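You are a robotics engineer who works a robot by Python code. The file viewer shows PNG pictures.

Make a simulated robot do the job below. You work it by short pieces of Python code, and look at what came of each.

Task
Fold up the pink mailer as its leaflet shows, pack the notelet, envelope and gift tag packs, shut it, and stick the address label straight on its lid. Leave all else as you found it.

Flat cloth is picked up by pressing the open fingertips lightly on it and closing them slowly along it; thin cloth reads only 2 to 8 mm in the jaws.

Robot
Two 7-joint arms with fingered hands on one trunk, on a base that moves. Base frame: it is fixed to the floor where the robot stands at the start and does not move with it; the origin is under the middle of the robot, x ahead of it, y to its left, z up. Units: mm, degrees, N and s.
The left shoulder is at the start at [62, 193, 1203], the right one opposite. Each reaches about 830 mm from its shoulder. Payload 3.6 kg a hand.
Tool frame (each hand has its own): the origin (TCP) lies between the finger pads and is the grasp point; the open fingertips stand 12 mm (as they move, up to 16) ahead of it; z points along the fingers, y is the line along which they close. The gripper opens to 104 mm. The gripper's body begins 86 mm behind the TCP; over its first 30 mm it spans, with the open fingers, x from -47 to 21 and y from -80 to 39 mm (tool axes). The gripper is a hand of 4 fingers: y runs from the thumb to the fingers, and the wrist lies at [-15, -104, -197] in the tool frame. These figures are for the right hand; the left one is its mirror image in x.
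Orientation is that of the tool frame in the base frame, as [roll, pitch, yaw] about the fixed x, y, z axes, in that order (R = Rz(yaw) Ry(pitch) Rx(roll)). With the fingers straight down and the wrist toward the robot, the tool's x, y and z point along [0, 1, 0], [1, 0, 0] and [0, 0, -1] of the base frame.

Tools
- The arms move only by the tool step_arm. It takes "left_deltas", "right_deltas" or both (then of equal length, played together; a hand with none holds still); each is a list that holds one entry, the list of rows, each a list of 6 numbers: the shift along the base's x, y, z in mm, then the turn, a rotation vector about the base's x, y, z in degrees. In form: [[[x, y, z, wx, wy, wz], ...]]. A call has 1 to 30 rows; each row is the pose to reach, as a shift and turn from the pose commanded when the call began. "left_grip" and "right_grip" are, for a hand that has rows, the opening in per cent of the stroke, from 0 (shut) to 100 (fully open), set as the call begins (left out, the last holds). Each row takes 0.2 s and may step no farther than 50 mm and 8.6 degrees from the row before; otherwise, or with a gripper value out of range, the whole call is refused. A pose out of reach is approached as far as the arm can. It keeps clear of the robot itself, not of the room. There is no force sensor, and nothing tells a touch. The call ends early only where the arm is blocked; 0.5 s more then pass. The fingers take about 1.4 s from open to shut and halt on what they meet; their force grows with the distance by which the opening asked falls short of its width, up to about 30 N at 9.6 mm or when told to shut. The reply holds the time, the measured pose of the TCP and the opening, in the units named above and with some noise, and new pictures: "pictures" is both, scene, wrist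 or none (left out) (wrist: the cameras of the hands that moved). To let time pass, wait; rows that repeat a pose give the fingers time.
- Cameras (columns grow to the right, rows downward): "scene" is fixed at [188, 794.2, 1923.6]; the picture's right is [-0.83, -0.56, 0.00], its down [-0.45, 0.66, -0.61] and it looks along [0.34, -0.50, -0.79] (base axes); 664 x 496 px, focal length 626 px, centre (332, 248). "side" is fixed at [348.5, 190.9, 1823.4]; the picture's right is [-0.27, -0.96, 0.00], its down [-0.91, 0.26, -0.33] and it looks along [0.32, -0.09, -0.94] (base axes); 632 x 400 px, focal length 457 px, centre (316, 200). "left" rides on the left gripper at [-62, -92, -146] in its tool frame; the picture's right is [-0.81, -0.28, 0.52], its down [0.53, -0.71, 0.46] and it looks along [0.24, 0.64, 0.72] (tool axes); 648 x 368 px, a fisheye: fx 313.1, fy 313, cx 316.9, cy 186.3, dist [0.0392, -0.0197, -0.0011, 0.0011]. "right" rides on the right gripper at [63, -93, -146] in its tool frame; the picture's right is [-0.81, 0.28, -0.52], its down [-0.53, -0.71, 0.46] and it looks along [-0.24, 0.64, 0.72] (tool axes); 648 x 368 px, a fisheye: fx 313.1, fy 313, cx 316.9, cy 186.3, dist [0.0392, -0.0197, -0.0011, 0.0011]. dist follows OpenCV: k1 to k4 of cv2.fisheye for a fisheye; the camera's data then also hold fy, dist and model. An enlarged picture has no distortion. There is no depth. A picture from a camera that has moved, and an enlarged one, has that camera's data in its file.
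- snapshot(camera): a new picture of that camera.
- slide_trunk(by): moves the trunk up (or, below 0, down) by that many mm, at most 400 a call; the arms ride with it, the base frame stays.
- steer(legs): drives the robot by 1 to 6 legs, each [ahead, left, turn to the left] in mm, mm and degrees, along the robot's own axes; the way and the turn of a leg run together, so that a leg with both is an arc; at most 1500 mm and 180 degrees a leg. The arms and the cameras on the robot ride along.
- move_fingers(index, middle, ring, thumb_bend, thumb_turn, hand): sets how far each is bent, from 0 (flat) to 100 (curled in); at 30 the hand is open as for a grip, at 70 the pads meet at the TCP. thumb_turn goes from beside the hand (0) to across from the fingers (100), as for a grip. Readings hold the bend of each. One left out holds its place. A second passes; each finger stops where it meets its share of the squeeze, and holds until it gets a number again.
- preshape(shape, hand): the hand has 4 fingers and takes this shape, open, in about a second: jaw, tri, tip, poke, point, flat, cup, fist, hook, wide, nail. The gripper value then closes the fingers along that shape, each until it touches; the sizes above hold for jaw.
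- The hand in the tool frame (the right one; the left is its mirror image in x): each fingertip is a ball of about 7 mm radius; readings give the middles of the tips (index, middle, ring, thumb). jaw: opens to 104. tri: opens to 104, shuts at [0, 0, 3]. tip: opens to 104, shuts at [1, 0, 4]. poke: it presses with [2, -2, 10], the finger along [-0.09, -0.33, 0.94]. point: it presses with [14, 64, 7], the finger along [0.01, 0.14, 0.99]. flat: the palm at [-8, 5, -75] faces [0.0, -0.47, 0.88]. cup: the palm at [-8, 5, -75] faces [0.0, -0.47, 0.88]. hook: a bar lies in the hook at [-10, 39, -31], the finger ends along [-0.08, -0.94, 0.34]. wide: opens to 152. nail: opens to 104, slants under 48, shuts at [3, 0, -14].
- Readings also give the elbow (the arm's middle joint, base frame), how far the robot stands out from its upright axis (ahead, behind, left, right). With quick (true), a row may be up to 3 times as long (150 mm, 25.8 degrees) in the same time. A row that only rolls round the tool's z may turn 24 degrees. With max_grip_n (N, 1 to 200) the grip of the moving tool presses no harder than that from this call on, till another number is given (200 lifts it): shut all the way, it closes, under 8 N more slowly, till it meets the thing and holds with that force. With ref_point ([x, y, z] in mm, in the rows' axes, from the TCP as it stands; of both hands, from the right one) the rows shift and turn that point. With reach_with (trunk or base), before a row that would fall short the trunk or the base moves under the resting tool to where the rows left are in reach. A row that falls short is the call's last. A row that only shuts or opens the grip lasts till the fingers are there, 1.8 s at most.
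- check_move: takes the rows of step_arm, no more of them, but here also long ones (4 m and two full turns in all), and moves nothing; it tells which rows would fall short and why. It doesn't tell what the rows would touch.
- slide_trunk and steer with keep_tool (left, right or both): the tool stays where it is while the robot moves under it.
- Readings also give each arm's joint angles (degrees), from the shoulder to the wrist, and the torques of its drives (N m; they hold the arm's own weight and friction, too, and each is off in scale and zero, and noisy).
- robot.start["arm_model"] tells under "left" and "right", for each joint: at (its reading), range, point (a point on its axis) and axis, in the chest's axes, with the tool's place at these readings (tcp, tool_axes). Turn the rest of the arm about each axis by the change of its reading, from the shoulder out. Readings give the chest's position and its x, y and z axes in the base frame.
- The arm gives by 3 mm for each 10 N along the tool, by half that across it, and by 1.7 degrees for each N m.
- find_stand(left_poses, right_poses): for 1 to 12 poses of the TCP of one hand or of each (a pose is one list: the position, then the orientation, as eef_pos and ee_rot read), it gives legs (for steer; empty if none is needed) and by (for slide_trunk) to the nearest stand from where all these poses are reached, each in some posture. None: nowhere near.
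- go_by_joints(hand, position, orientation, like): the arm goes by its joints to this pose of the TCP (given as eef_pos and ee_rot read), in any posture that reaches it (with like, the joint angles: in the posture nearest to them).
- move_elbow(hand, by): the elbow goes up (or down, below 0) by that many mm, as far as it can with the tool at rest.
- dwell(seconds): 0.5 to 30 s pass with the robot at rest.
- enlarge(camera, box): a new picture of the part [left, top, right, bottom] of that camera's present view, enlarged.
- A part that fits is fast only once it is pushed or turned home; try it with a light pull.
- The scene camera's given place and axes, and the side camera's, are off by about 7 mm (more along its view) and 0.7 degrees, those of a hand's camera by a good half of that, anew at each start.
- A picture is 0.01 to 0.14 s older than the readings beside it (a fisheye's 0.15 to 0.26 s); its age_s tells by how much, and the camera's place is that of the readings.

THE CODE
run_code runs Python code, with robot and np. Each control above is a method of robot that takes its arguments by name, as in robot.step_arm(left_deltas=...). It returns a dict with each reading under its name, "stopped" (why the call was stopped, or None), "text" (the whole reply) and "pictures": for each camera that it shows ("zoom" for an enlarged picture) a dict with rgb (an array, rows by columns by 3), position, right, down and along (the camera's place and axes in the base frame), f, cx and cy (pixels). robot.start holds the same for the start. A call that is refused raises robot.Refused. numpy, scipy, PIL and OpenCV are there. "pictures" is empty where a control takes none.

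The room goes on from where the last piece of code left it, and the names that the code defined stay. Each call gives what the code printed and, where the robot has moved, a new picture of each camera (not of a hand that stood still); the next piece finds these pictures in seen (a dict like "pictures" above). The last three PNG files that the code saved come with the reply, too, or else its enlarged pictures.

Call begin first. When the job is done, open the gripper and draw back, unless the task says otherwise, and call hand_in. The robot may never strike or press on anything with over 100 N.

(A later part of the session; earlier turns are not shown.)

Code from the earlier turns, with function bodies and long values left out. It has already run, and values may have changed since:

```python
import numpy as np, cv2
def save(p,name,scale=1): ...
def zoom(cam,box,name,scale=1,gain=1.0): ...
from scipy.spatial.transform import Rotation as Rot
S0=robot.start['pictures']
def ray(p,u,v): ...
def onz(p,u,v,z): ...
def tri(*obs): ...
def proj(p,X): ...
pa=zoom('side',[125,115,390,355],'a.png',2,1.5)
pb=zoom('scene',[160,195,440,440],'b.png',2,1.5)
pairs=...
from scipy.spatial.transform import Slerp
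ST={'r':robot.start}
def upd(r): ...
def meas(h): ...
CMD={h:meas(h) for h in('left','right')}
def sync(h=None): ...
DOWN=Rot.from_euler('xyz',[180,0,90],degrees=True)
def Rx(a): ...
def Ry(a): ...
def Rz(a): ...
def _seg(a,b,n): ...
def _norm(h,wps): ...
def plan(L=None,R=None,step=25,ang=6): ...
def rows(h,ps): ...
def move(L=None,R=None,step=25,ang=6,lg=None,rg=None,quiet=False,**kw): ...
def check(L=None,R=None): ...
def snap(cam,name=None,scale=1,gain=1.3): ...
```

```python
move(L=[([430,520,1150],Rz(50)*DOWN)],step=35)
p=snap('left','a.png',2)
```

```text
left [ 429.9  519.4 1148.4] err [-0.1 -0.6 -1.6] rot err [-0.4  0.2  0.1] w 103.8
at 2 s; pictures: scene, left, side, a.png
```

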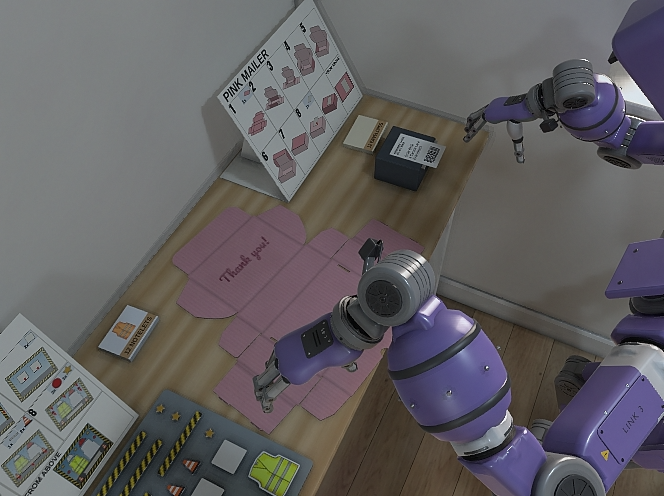

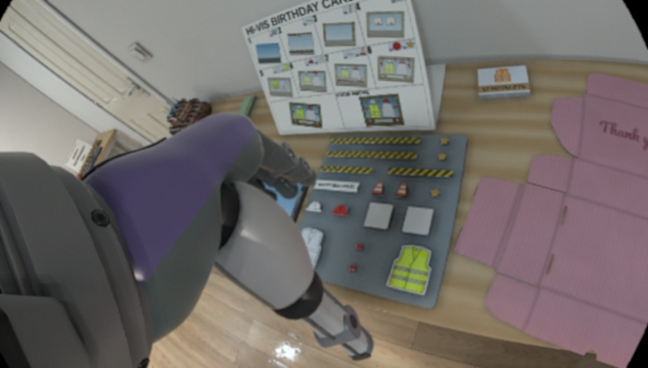

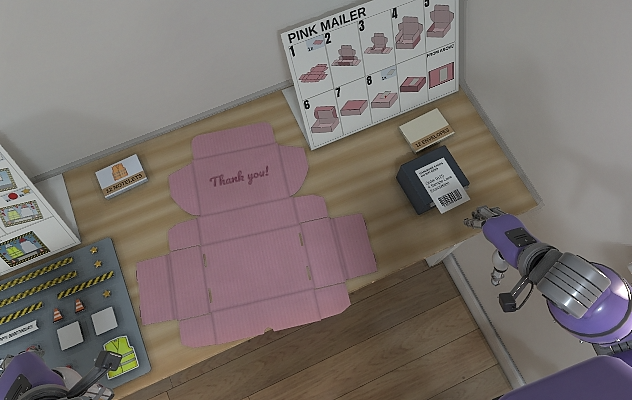

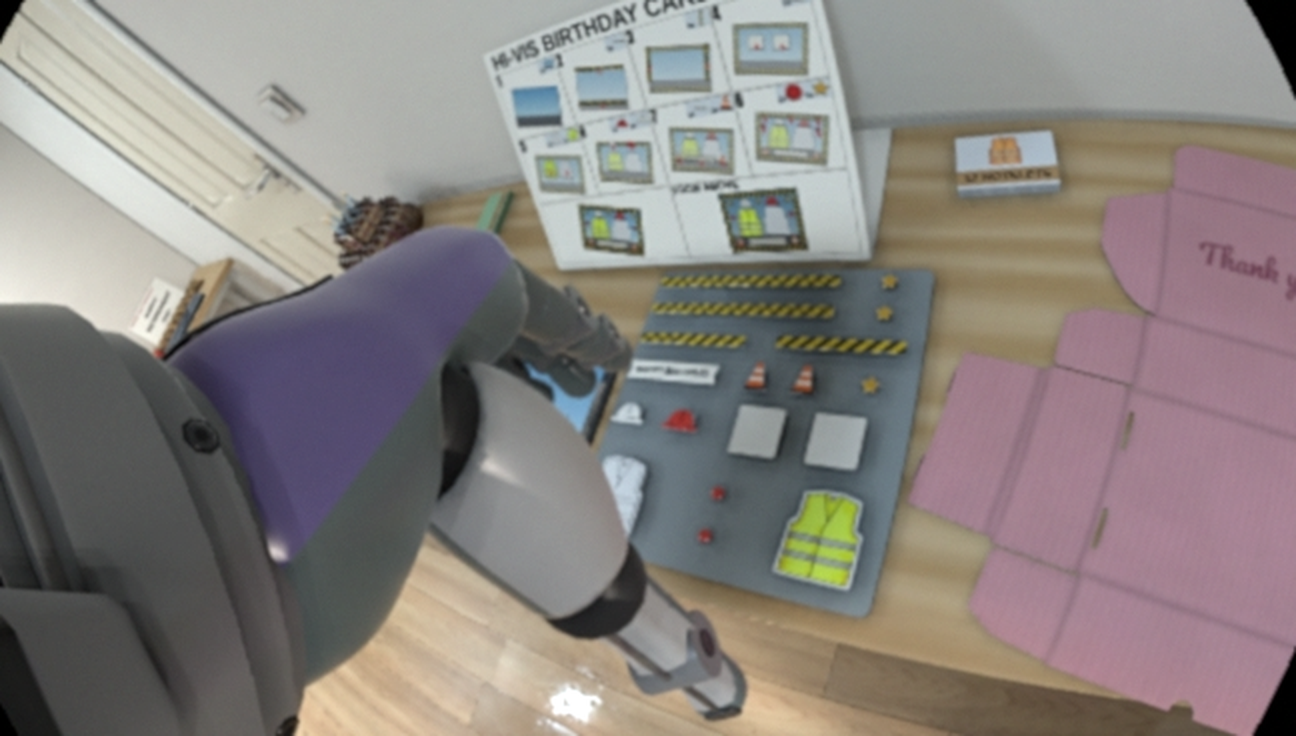

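```python
pL1=p
move(L=[([400,700,1200],Rz(95)*DOWN)],step=35)
p=snap('left','a.png',2); pL2=p
```

```text
left [ 399.7  699.5 1199.6] err [-0.3 -0.5 -0.4] rot err [ 0.  -0.1  0.2] w 103.8
at 5 s; pictures: scene, left, side, a.png
```

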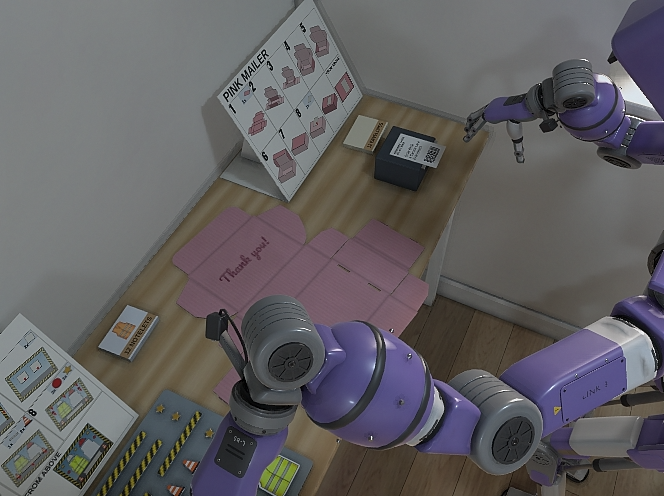

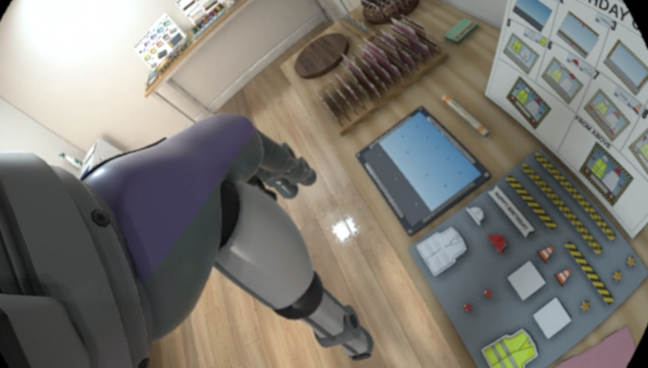

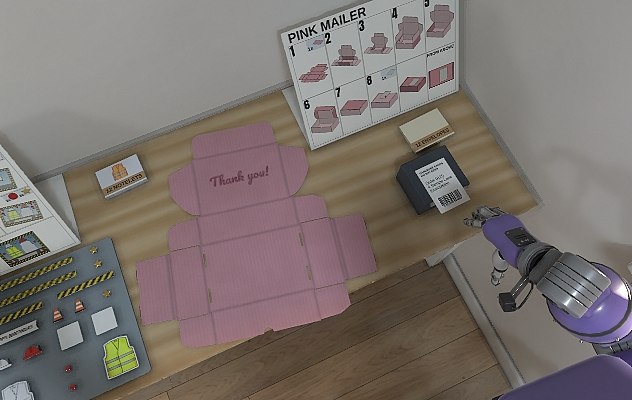

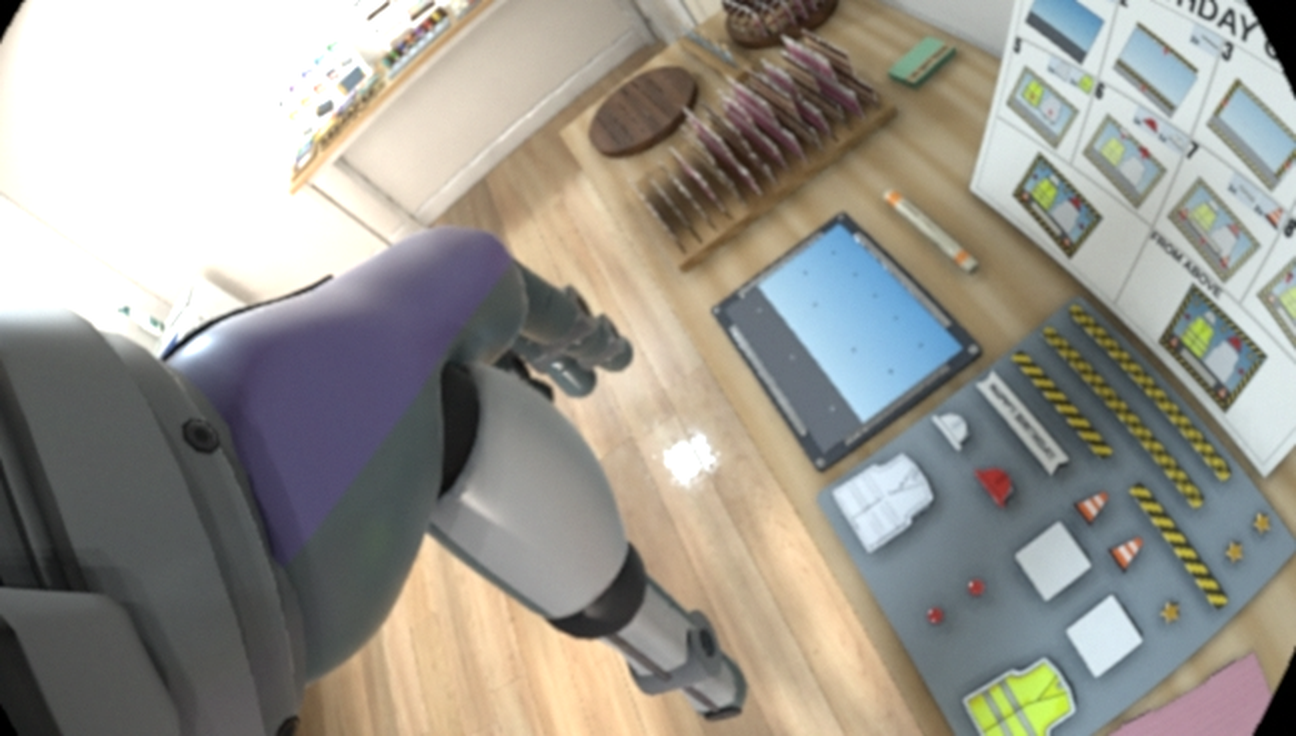

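```python
pz=zoom('left',[425,5,500,55],'a.png',1.5,1.2)
print(onz(pL2,461,31,860))
for u,v in [(341,133),(448,55),(356,155),(410,235),(280,65)]: print(onz(pL2,u,v,850))
```

```text
[ 742.6 1234.7  860. ]
[ 358.5 1140.6  850. ]
[ 673.2 1190.4  850. ]
[ 371.6 1057.6  850. ]
[408.8 837.  850. ]
[ 248.4 1602.6  850. ]
at 5 s; pictures: a.png
```

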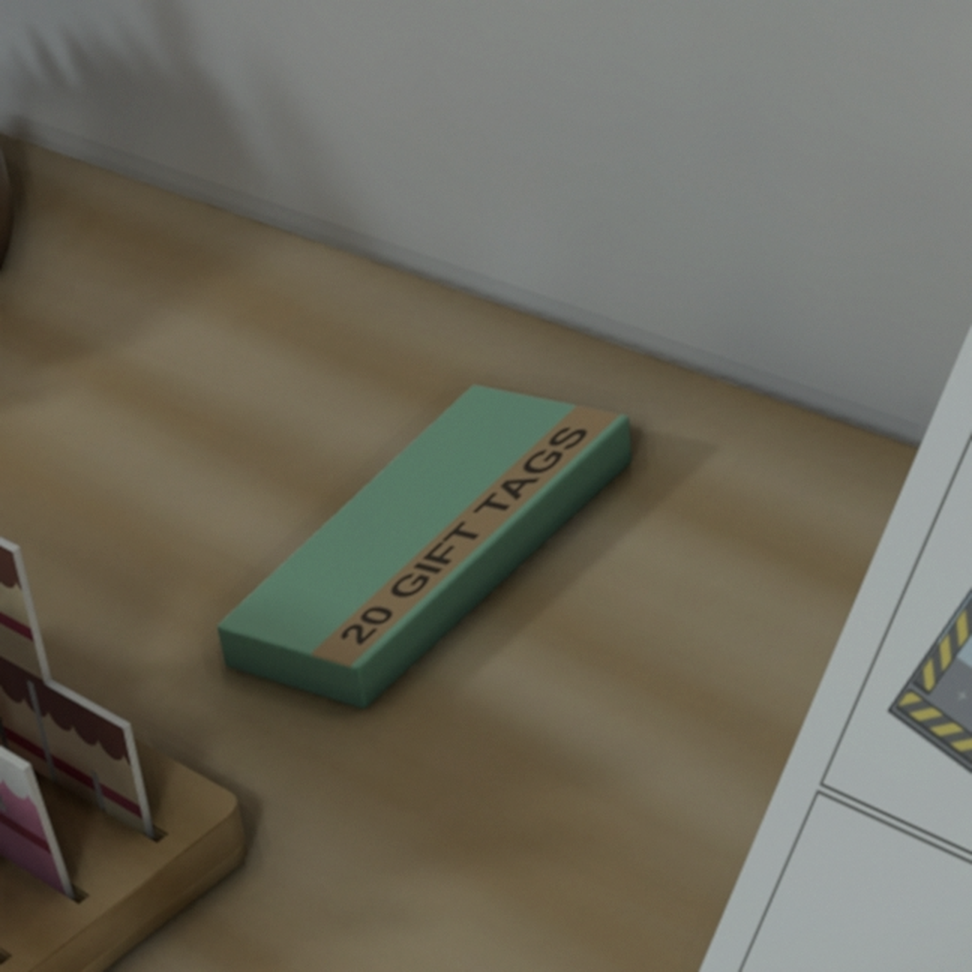

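```python
import pickle
VIEWS=[]
def rec(cam,box=None):
    if box is None: p=robot.snapshot(camera=cam)['pictures'][cam]
    else: p=robot.enlarge(camera=cam,box=box)['pictures']['zoom']
    p=dict(p);p['cam']=cam
    if cam in('left','right'):
        p['tool']=meas(cam)
    VIEWS.append(p);return p
def ortho(p,x0,x1,y0,y1,z,s=2.0,gain=1.4,grid=50):
    xs=np.arange(x1,x0,-1/s);ys=np.arange(y1,y0,-1/s)
    Y,X=np.meshgrid(ys,xs);P=np.stack([X.ravel(),Y.ravel(),np.full(X.size,z)],1)
    uv=proj(p,P).astype(np.float32).reshape(X.shape+(2,))
    im=cv2.remap(p['rgb'],uv[...,0]-0.5,uv[...,1]-0.5,cv2.INTER_CUBIC)
    im=np.clip(im*float(gain),0,255).astype(np.uint8)
    if grid:
        for x in range(int(np.ceil(x0/grid))*grid,int(x1),grid):
            v=int((x1-x)*s);cv2.line(im,(0,v),(12,v),(255,255,0),1);cv2.putText(im,str(x),(14,v+4),0,0.4,(255,255,0),1)
            for y in range(int(np.ceil(y0/grid))*grid,int(y1),grid): cv2.drawMarker(im,(int((y1-y)*s),v),(0,255,255),0,5,1)
        for y in range(int(np.ceil(y0/grid))*grid,int(y1),grid):
            u=int((y1-y)*s);cv2.line(im,(u,0),(u,12),(255,255,0),1);cv2.putText(im,str(y),(u-12,24),0,0.4,(255,255,0),1)
    return im
ps=rec('side',[125,115,390,355]); pw=rec('side')
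save(ortho(pw,330,1000,-400,800,852,1.2),'a.png')
save(ortho(ps,380,930,-20,560,852,2),'b.png')
```

```text
at 5 s; pictures: a.png, b.png
```

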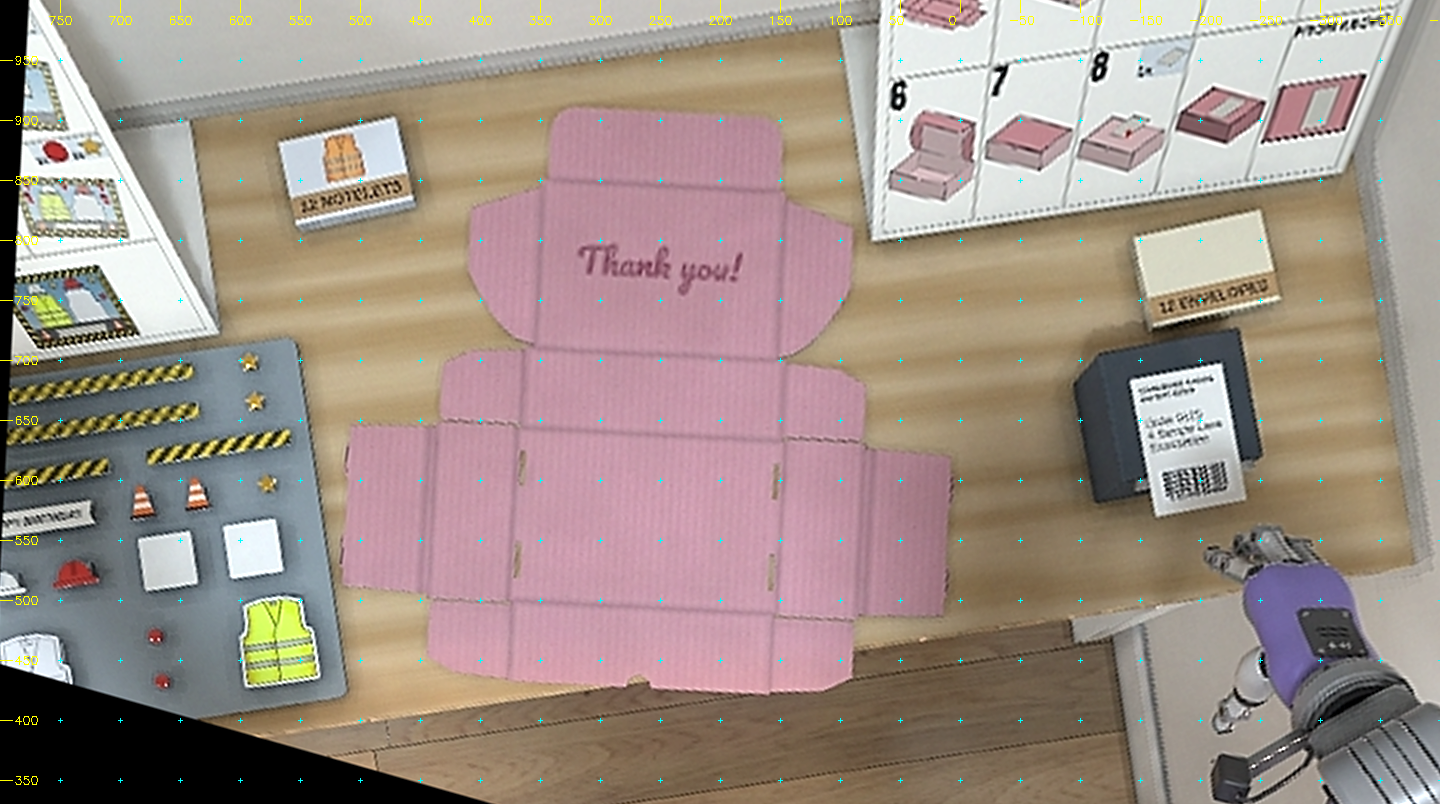

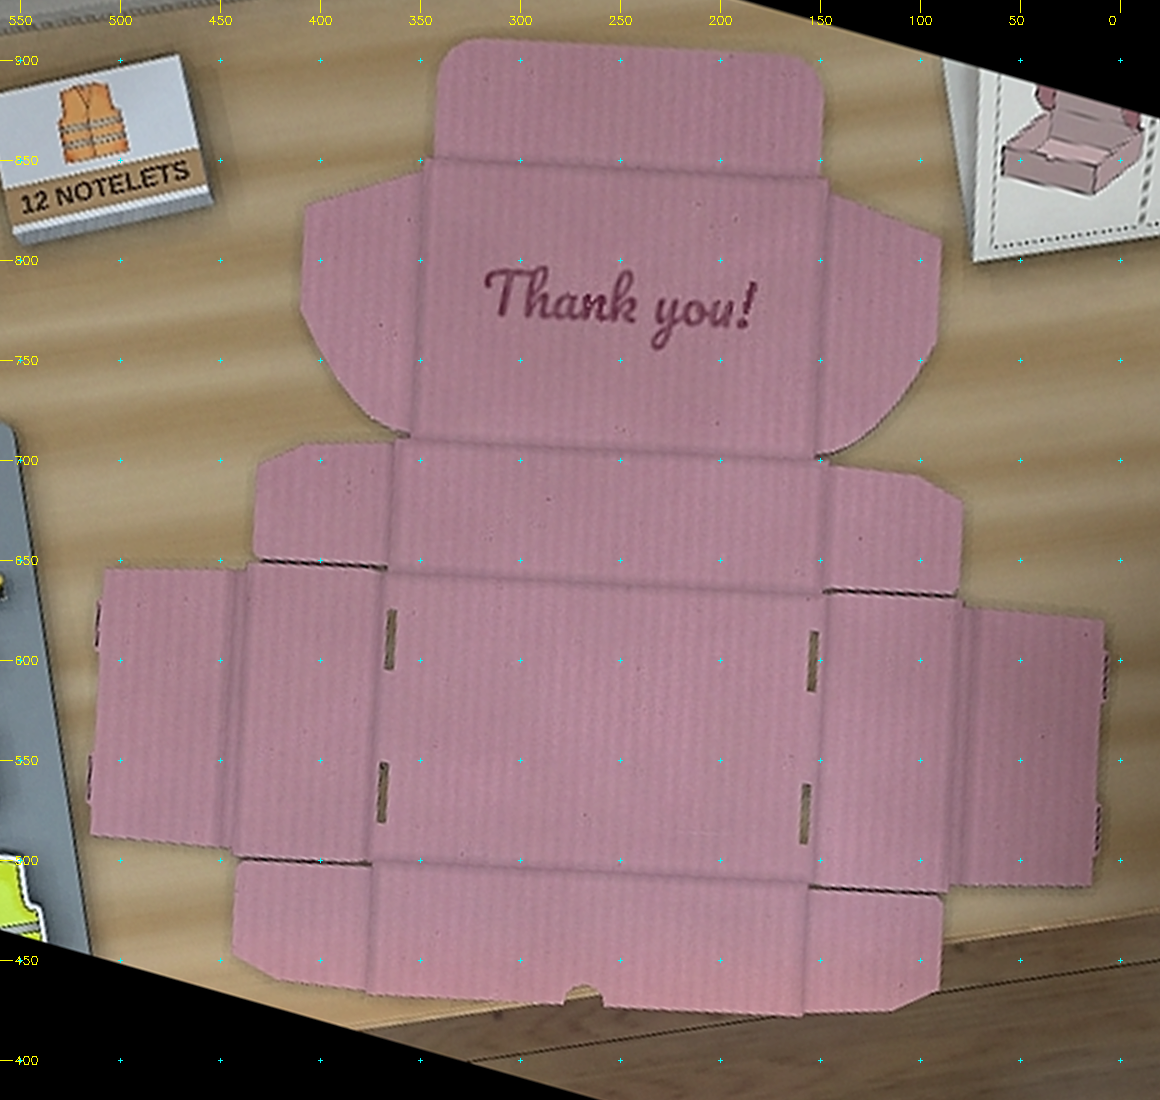

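```python
def look(cam,X,half=90):
    p=robot.snapshot(camera=cam)['pictures'][cam]
    u,v=proj(p,np.array(X,float))[0];H,W=p['rgb'].shape[:2]
    hw=half; hh=half if cam in('left','right') else half*H/W
    u=min(max(u,hw),W-hw);v=min(max(v,hh),H-hh)
    return rec(cam,[int(u-hw),int(v-hh),int(u+hw),int(v+hh)])
def sv(p,name,scale=1,gain=1.35): save(np.clip(p['rgb']*float(gain),0,255).astype(np.uint8),name,scale)
move(L=[([450,520,1100],Rz(30)*DOWN)],step=35)
robot.dwell(seconds=0.5)
rec('left');p1=look('left',[600,260,850],110);sv(p1,'a.png',1.5)
move(L=[([520,480,1000],Rz(-15)*DOWN)],step=35)
robot.dwell(seconds=0.5)
rec('left');p2=look('left',[600,260,850],110);sv(p2,'b.png',1.5)
print(p2['rgb'].shape,{k:v for k,v in p2.items() if k!='rgb'})
```

```text
left [ 447.7  518.6 1097.6] err [-2.3 -1.4 -2.4] rot err [ 0.1  0.  -0.2] w 103.8
left [518.1 477.2 998.8] err [-1.9 -2.8 -1.2] rot err [ 0.1  0.2 -0.2] w 103.8
(648, 648, 3) {'position': array([ 412.4,  442.1, 1146.3]), 'right': array([-0.5, -0.7, -0.5]), 'down': array([-0.6,  0.7, -0.5]), 'along': array([ 0.7,  0.1, -0.7]), 'f': 530.3, 'cx': -91.2, 'cy': 538.0, 'age_s': 0.189, 'cam': 'left', 'tool': (array([518.1, 477.2, 998.8]), Rotation.from_matrix(array([[ 0.3,  1. , -0. ],
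                            [ 1. , -0.3,  0. ],
                            [ 0. , -0. , -1. ]])))}
at 10 s; pictures: scene, left, side, a.png, b.png
```

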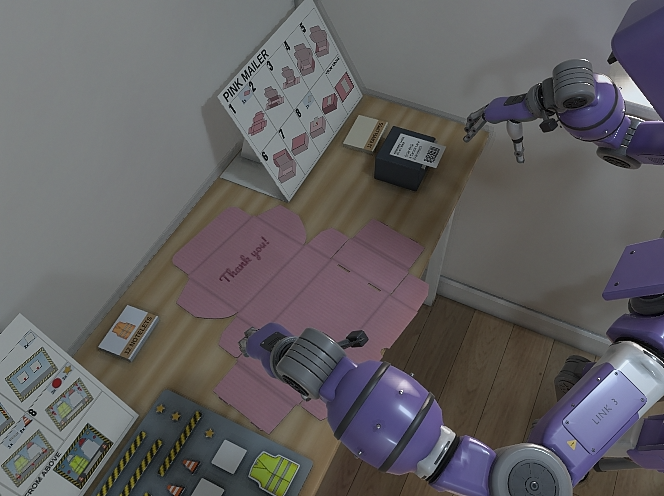

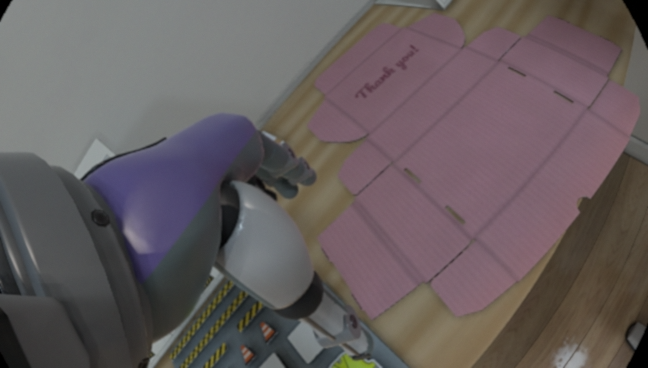

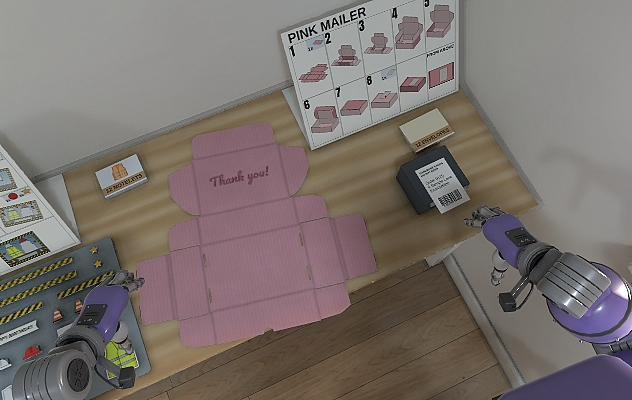

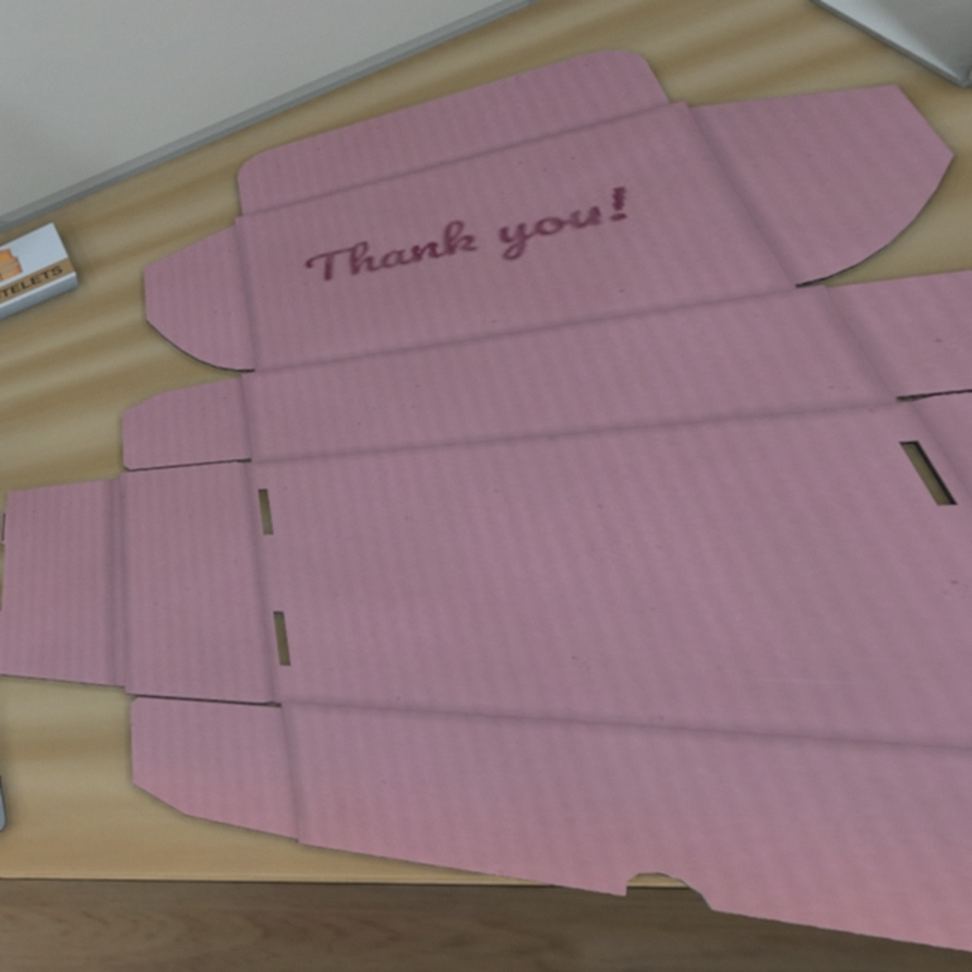

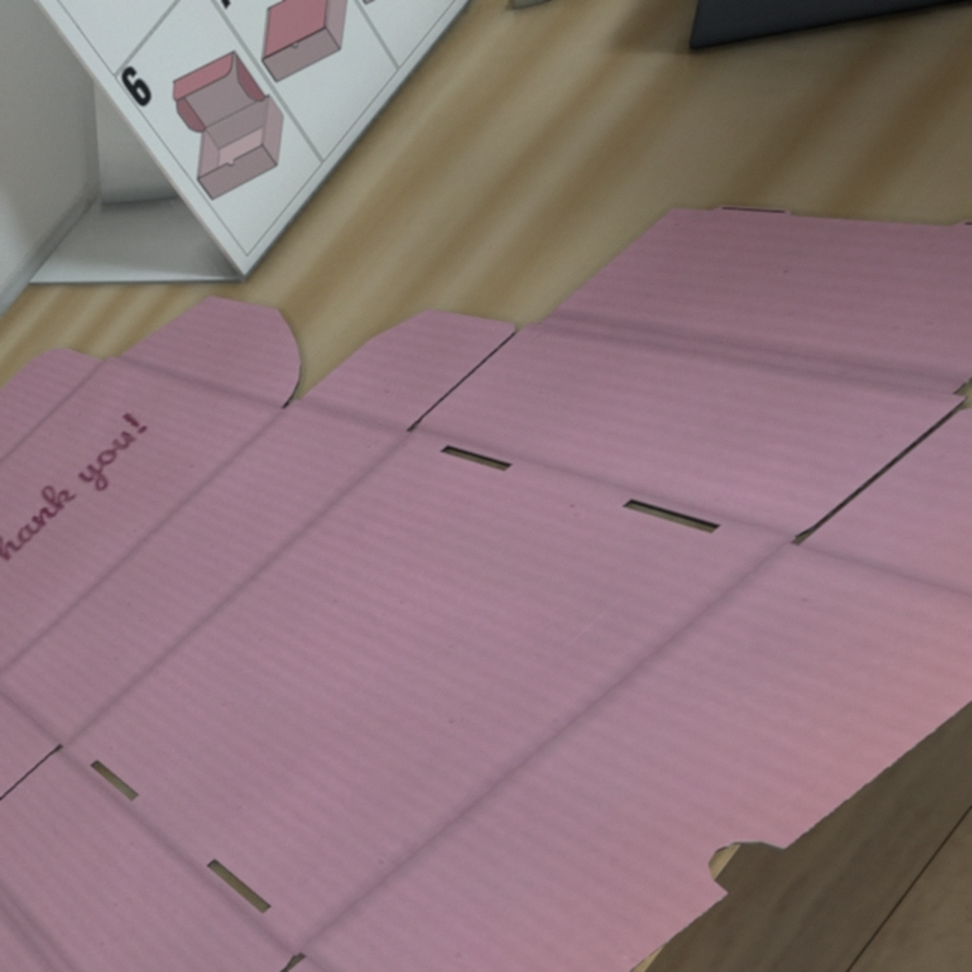

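```python
move(L=[([470,560,1080],Rz(0)*DOWN)],R=[([470,-60,1100],DOWN),([470,20,1080],Rz(-15)*DOWN)],step=35)
robot.dwell(seconds=0.5)
rec('left');p3=look('left',[600,260,850],110)
rec('right');p4=look('right',[600,260,850],110);sv(p4,'a.png',1.5)
move(R=[([520,60,1000],Rz(20)*DOWN)],step=35)
robot.dwell(seconds=0.5)
rec('right');p5=look('right',[600,260,850],110);sv(p5,'b.png',1.5)
p6=rec('scene',[160,195,440,440])
```

```text
STOPPED: stopped in row 3 (right hand): the arm was blocked; the commanded pose is now the measured one
left wanted [ 470.  560. 1080.] at [ 507.   499.4 1019. ]
right wanted [ 470.   20. 1080.] at [ 460.4 -136.7 1026.2]
left [ 507.   499.4 1019. ] err [0. 0. 0.] rot err [0. 0. 0.] w 103.9
right [ 460.4 -136.7 1026.2] err [0. 0. 0.] rot err [0. 0. 0.] w 103.6
right [ 518.8   60.5 1001.5] err [-1.2  0.5  1.5] rot err [-0.2 -0.2 -0.3] w 103.6
at 14 s; pictures: scene, right, left, side, a.png, b.png
```

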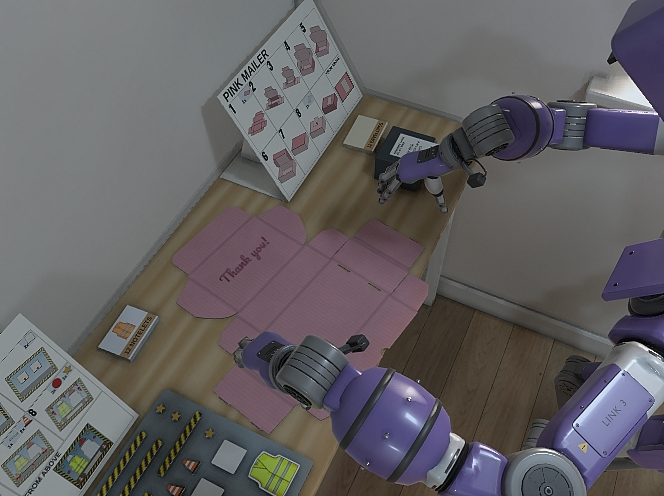

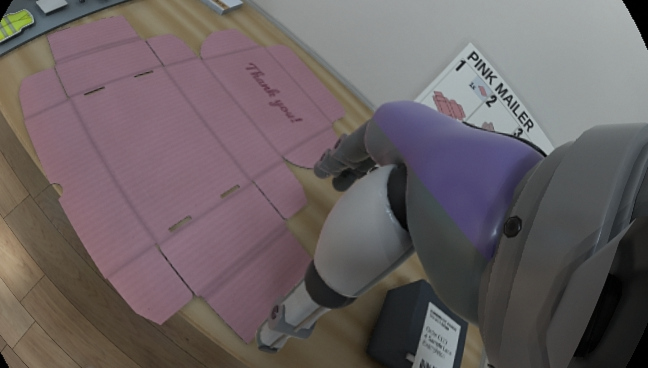

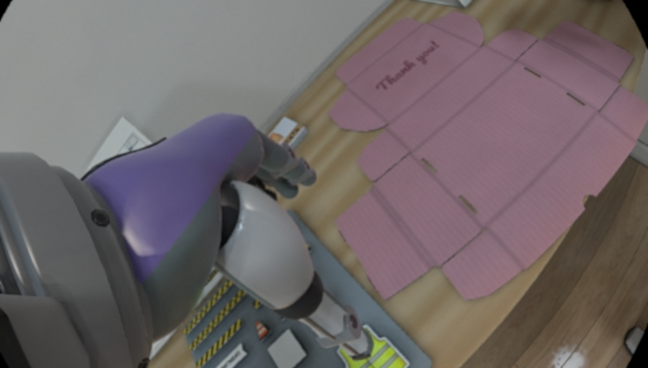

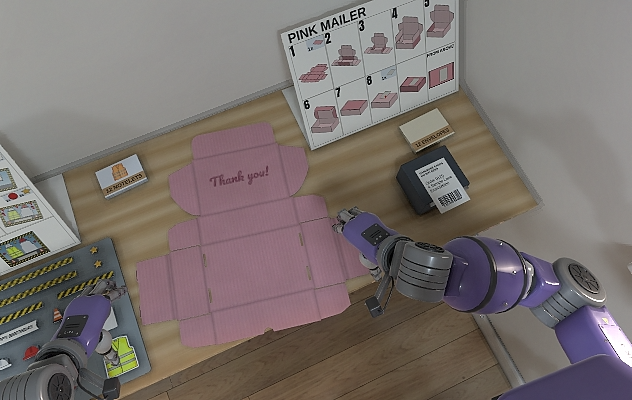

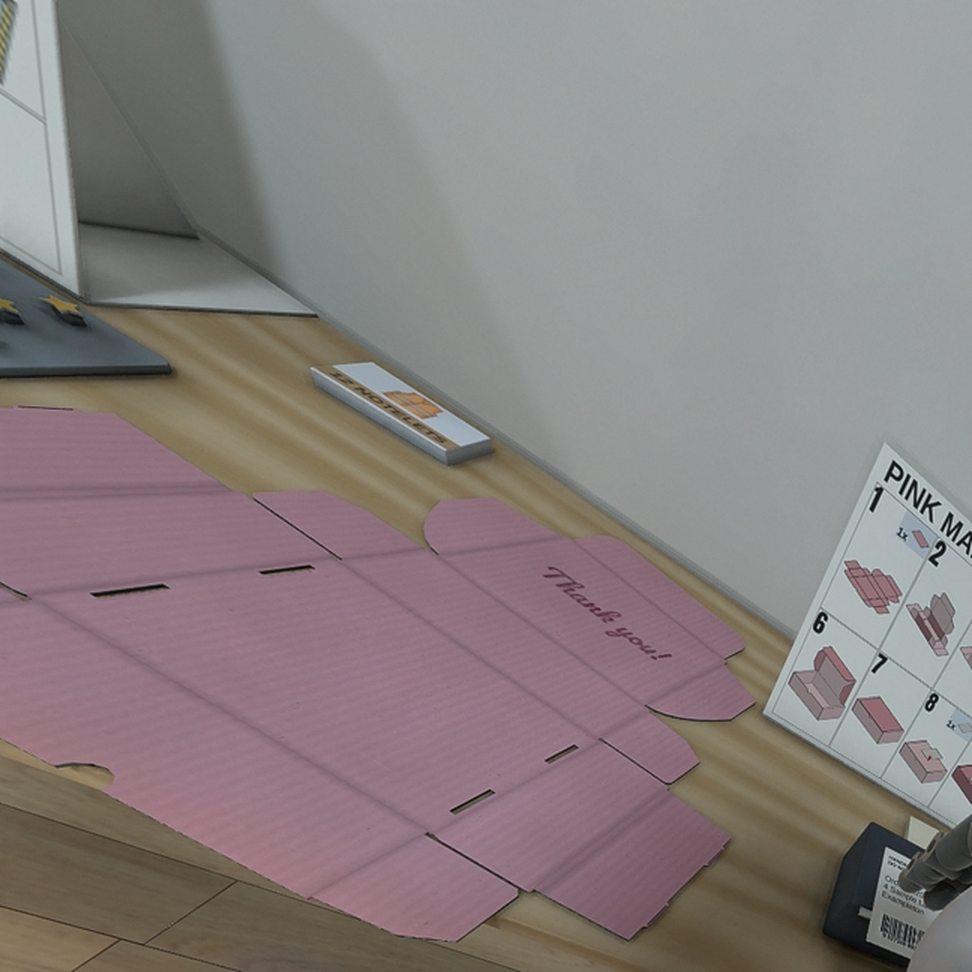

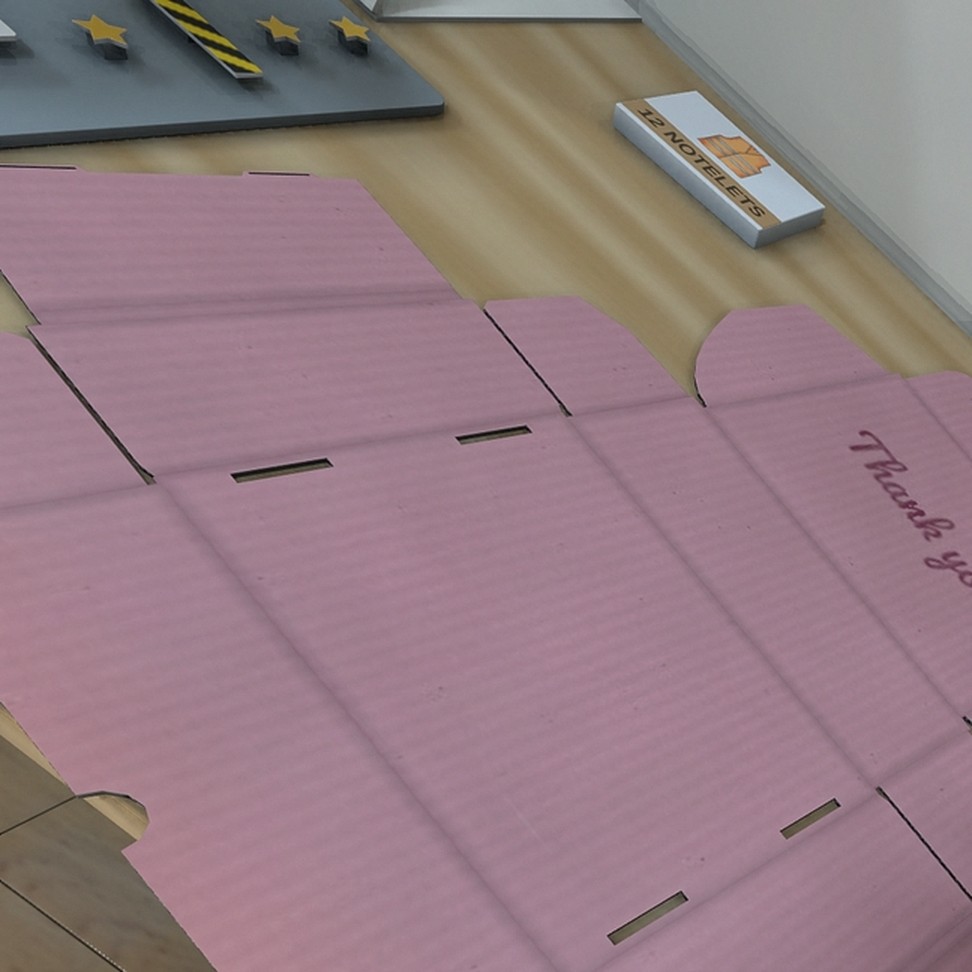

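```python
print(ST['r']['text'])
_move=move
class Halt(Exception): pass
def move(*a,**k):
    if not _move(*a,**k): raise Halt()
from scipy.optimize import least_squares
pa['cam']='side';pb['cam']='scene'
OBS=[]
def addobs(p,s,d):
    for k,v in d.items(): OBS.append((p,k,v[0]/s,v[1]/s))
addobs(p1,1.5,dict(sLB=(265,511),sLF=(282,638),sRB=(928,473),hingeL=(254,371),hingeR=(797,286),BL=(250,461),BR=(898,398),FL=(280,705),lidfrontL=(236,217),lidfrontR=(688,102),lidLtip=(143,271),lidRtip=(897,85),dot=(619,216),nL=(626,895),nR=(712,910),Lin_back=(8,491),leaflet=(966,84)))
addobs(p2,1.5,dict(sRB=(476,458),sRF=(671,516),sLB=(114,780),sLF=(239,886),BR=(410,429),FR=(795,542),BL=(61,746),FL=(300,956),hingeR=(285,406),lidRtip=(209,296),dot=(143,428),nL=(727,893),nR=(785,849),Rin_back=(672,210),leaflet=(244,279),lidfrontR=(113,356)))
addobs(p4,1.5,dict(sLF=(130,590),sLB=(287,569),sRF=(472,801),sRB=(562,754),FL=(27,596),BL=(341,559),FR=(427,833),BR=(599,739),hingeL=(438,554),hingeR=(647,707),lidRtip=(756,704),Rin_back=(730,834),Rin_front=(628,940),Lin_back=(115,413),nL=(54,766),nR=(104,791),leaflet=(763,717),dot=(655,659)))
addobs(p5,1.5,dict(sLF=(282,470),sLB=(493,435),sRF=(648,917),sRB=(810,818),FL=(153,481),BL=(569,415),BR=(878,789),hingeL=(705,406),Lin_back=(358,180),nL=(76,797),nR=(122,850),lidLtip=(804,305)))
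addobs(pa,2,dict(sLB=(457,485),sLF=(475,602),sRB=(777,414),sRF=(802,527),Rin_back=(980,328),Rin_front=(1032,520),dot=(664,199),**{k:v[0] for k,v in pairs.items()}))
addobs(pb,2,dict(sLB=(570,594),sLF=(698,685),sRB=(841,298),sRF=(964,373),dot=(535,195),nL=(997,655),nR=(1026,622),**{k:v[1] for k,v in pairs.items()}))
CAL={c:np.zeros(6) for c in('scene','side','left','right')}
def cor(p,cal=None,extra=None):
    if p.get('cor'): return p
    c=(cal or CAL)[p['cam']].copy()
    if extra is not None: c=c+extra
    A=np.stack([p['right'],p['down'],p['along']],1)
    A2=A@Rot.from_rotvec(np.radians(c[3:])).as_matrix()
    q=dict(p);q['position']=np.array(p['position'])+A@c[:3];q['right'],q['down'],q['along']=A2.T;q['cor']=True
    return q
def bundle(flat=('sLB','sLF','sRB','sRF','BL','BR','FL','FR')):
    names=sorted({o[1] for o in OBS});cams=list(CAL)
    hv=[];[hv.append(o[0]) for o in OBS if o[0]['cam'] in('left','right') and not any(o[0] is h for h in hv)]
    X0=np.array([tri(*[(cor(o[0]),o[2],o[3]) for o in OBS if o[1]==n])[0] for n in names])
    def f(x):
        cal={c:x[6*i:6*i+6] for i,c in enumerate(cams)};ex=x[24:24+6*len(hv)].reshape(-1,6);X=x[24+6*len(hv):].reshape(-1,3);r=[];cache={}
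        for p,n,u,v in OBS:
            if id(p) not in cache:
                e=[ex[i] for i,h in enumerate(hv) if h is p]; cache[id(p)]=cor(p,cal,e[0] if e else None)
            r+=list((proj(cache[id(p)],X[names.index(n)])[0]-[u,v])/0.8)
        for c in cams: r+=list(cal[c]/np.array([5,5,8,.5,.5,.5] if c in('scene','side') else [2.5,2.5,4,.3,.3,.3]))
        r+=list((ex/np.array([.5,.5,.5,.1,.1,.1])).ravel())
        z=np.array([X[names.index(n),2] for n in flat]);r+=list((z-z.mean())/0.3)
        return np.array(r)
    s=least_squares(f,np.r_[np.concatenate([CAL[c] for c in cams]),np.zeros(6*len(hv)),X0.ravel()],loss='soft_l1')
    for i,c in enumerate(cams): CAL[c]=s.x[6*i:6*i+6];print(c,np.round(CAL[c],2).tolist())
    print('rms',np.sqrt(np.mean(s.fun[:2*len(OBS)]**2))*0.8)
    return dict(zip(names,s.x[24+6*len(hv):].reshape(-1,3)))
PTS=bundle()
for k,v in PTS.items(): print(k,v)
```

```text
time_s: 13.3
left_eef_pos: [506.7, 499.3, 1019.4]
left_ee_rot: [-179.8, 0.1, 78.7]
left_width: 103.9
left_shape: jaw
left_bend: [30.0, 30.0, 30.0, 30.0, 97.0]
left_fingertips: [[-6.7, 58.5, 3.2], [10.9, 59.0, 4.2], [28.0, 60.8, -0.4], [0.7, -59.4, 1.4]]
left_joint angles: [62.7, 79.8, -25.8, 83.9, 89.1, -65.3, -14.1]
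left_joint torques: [6.45, 13.38, 6.16, 0.31, 0.23, 1.0, -0.03]
left_elbow: [122.6, 499.1, 1162.7]
right_eef_pos: [518.8, 60.5, 1001.5]
right_ee_rot: [179.9, 0.3, 109.7]
right_width: 103.6
right_shape: jaw
right_bend: [30.0, 30.0, 30.0, 30.0, 97.0]
right_fingertips: [[5.8, 57.4, 2.5], [-11.1, 58.7, 3.9], [-27.0, 58.3, -0.3], [0.6, -58.7, 1.9]]
right_joint angles: [86.6, 12.1, -57.6, 103.8, 34.7, -96.1, 47.6]
right_joint torques: [15.12, -1.51, 7.08, 3.49, -0.44, 0.49, 0.11]
right_elbow: [341.9, -232.6, 1065.7]
right joints allow a turn about the tool's z of: [120.0, -130.0]
trunk travel left (down, up): [-435.0, 102.0]
robot x, y, heading: [2.6, -0.1, -0.2]
stands out: [597.0, 260.0, 600.0, 298.0]
chest position: [44.7, -0.1, 1210.7]
chest axes: [[0.9055, -0.0001, -0.4242], [0.0001, 1.0, 0.0], [0.4242, 0.0, 0.9055]]
scene [2.01, 3.4, 9.95, -0.79, -0.89, 0.46]
side [0.62, -1.26, -0.56, 0.37, -0.08, -0.03]
left [-2.75, -0.68, 0.86, -0.12, 0.05, 0.46]
right [1.78, 1.4, 1.75, 0.01, -0.05, -0.16]
rms 0.4827853497065351
BL [670.6 375.7 798.8]
BR [658.9 144.  798.9]
FL [514.5 383.7 798.8]
FR [502.8 151.9 798.9]
Lin_back [670.3 524.6 799. ]
Lin_front [529.3 531.4 799.6]
Rin_back [643.5  -2.3 799.3]
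Rin_front [502.8   3.3 799. ]
dot [800.4 187.1 799.5]
hingeL [741.4 364.5 798.7]
hingeR [730.7 147.6 797.6]
leaflet [834.9  64.9 797.7]
lidLtip [862.9 419.1 799.1]
lidRtip [845.8  81.5 798.6]
lidfrontL [886.9 355.7 801. ]
lidfrontR [874.3 141.5 799.7]
nL [440.1 281.6 797.7]
nR [439.  259.7 797.7]
sLB [632.3 373.4 799.1]
sLF [551.3 377.2 799. ]
sRB [621.  150.2 799. ]
sRF [540.4 154.4 799. ]
at 14 s; pictures: none, as the robot has not moved
```

```python
def orthoF(p,c,yaw,u0,u1,v0,v1,z,s=2.0,gain=1.4,grid=20):
    p=cor(p);us=u1-(np.arange(int((u1-u0)*s))+0.5)/s;vs=v1-(np.arange(int((v1-v0)*s))+0.5)/s
    V,U=np.meshgrid(vs,us);P=Rz(yaw).apply(np.stack([U.ravel(),V.ravel(),np.zeros(U.size)],1))+[c[0],c[1],z]
    uv=proj(p,P).astype(np.float32).reshape(U.shape+(2,))
    im=np.clip(cv2.remap(p['rgb'],uv[...,0]-0.5,uv[...,1]-0.5,cv2.INTER_CUBIC)*float(gain),0,255).astype(np.uint8)
    if grid:
        for x in range(int(np.ceil(u0/grid))*grid,int(u1),grid):
            v=int((u1-x)*s);cv2.putText(im,str(x),(2,v+4),0,0.4,(255,255,0),1)
            for y in range(int(np.ceil(v0/grid))*grid,int(v1),grid): cv2.drawMarker(im,(int((v1-y)*s),v),(0,255,255),0,3,1)
        for y in range(int(np.ceil(v0/grid))*grid,int(v1),grid):
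            u=int((v1-y)*s);cv2.putText(im,str(y),(u-12,12),0,0.35,(255,255,0),1)
    return im
C0=np.array([586.7,263.8]);Y0=-2.9
save(orthoF(ps,C0,Y0,-170,380,-280,280,799,2.5),'a.png')
save(orthoF(p5,C0,Y0,-100,180,60,280,799,4),'b.png')
save(orthoF(pw,[0,0],0,330,1050,-450,850,798,1.1,grid=50),'c.png')
```

```text
at 14 s; pictures: a.png, b.png, c.png
```

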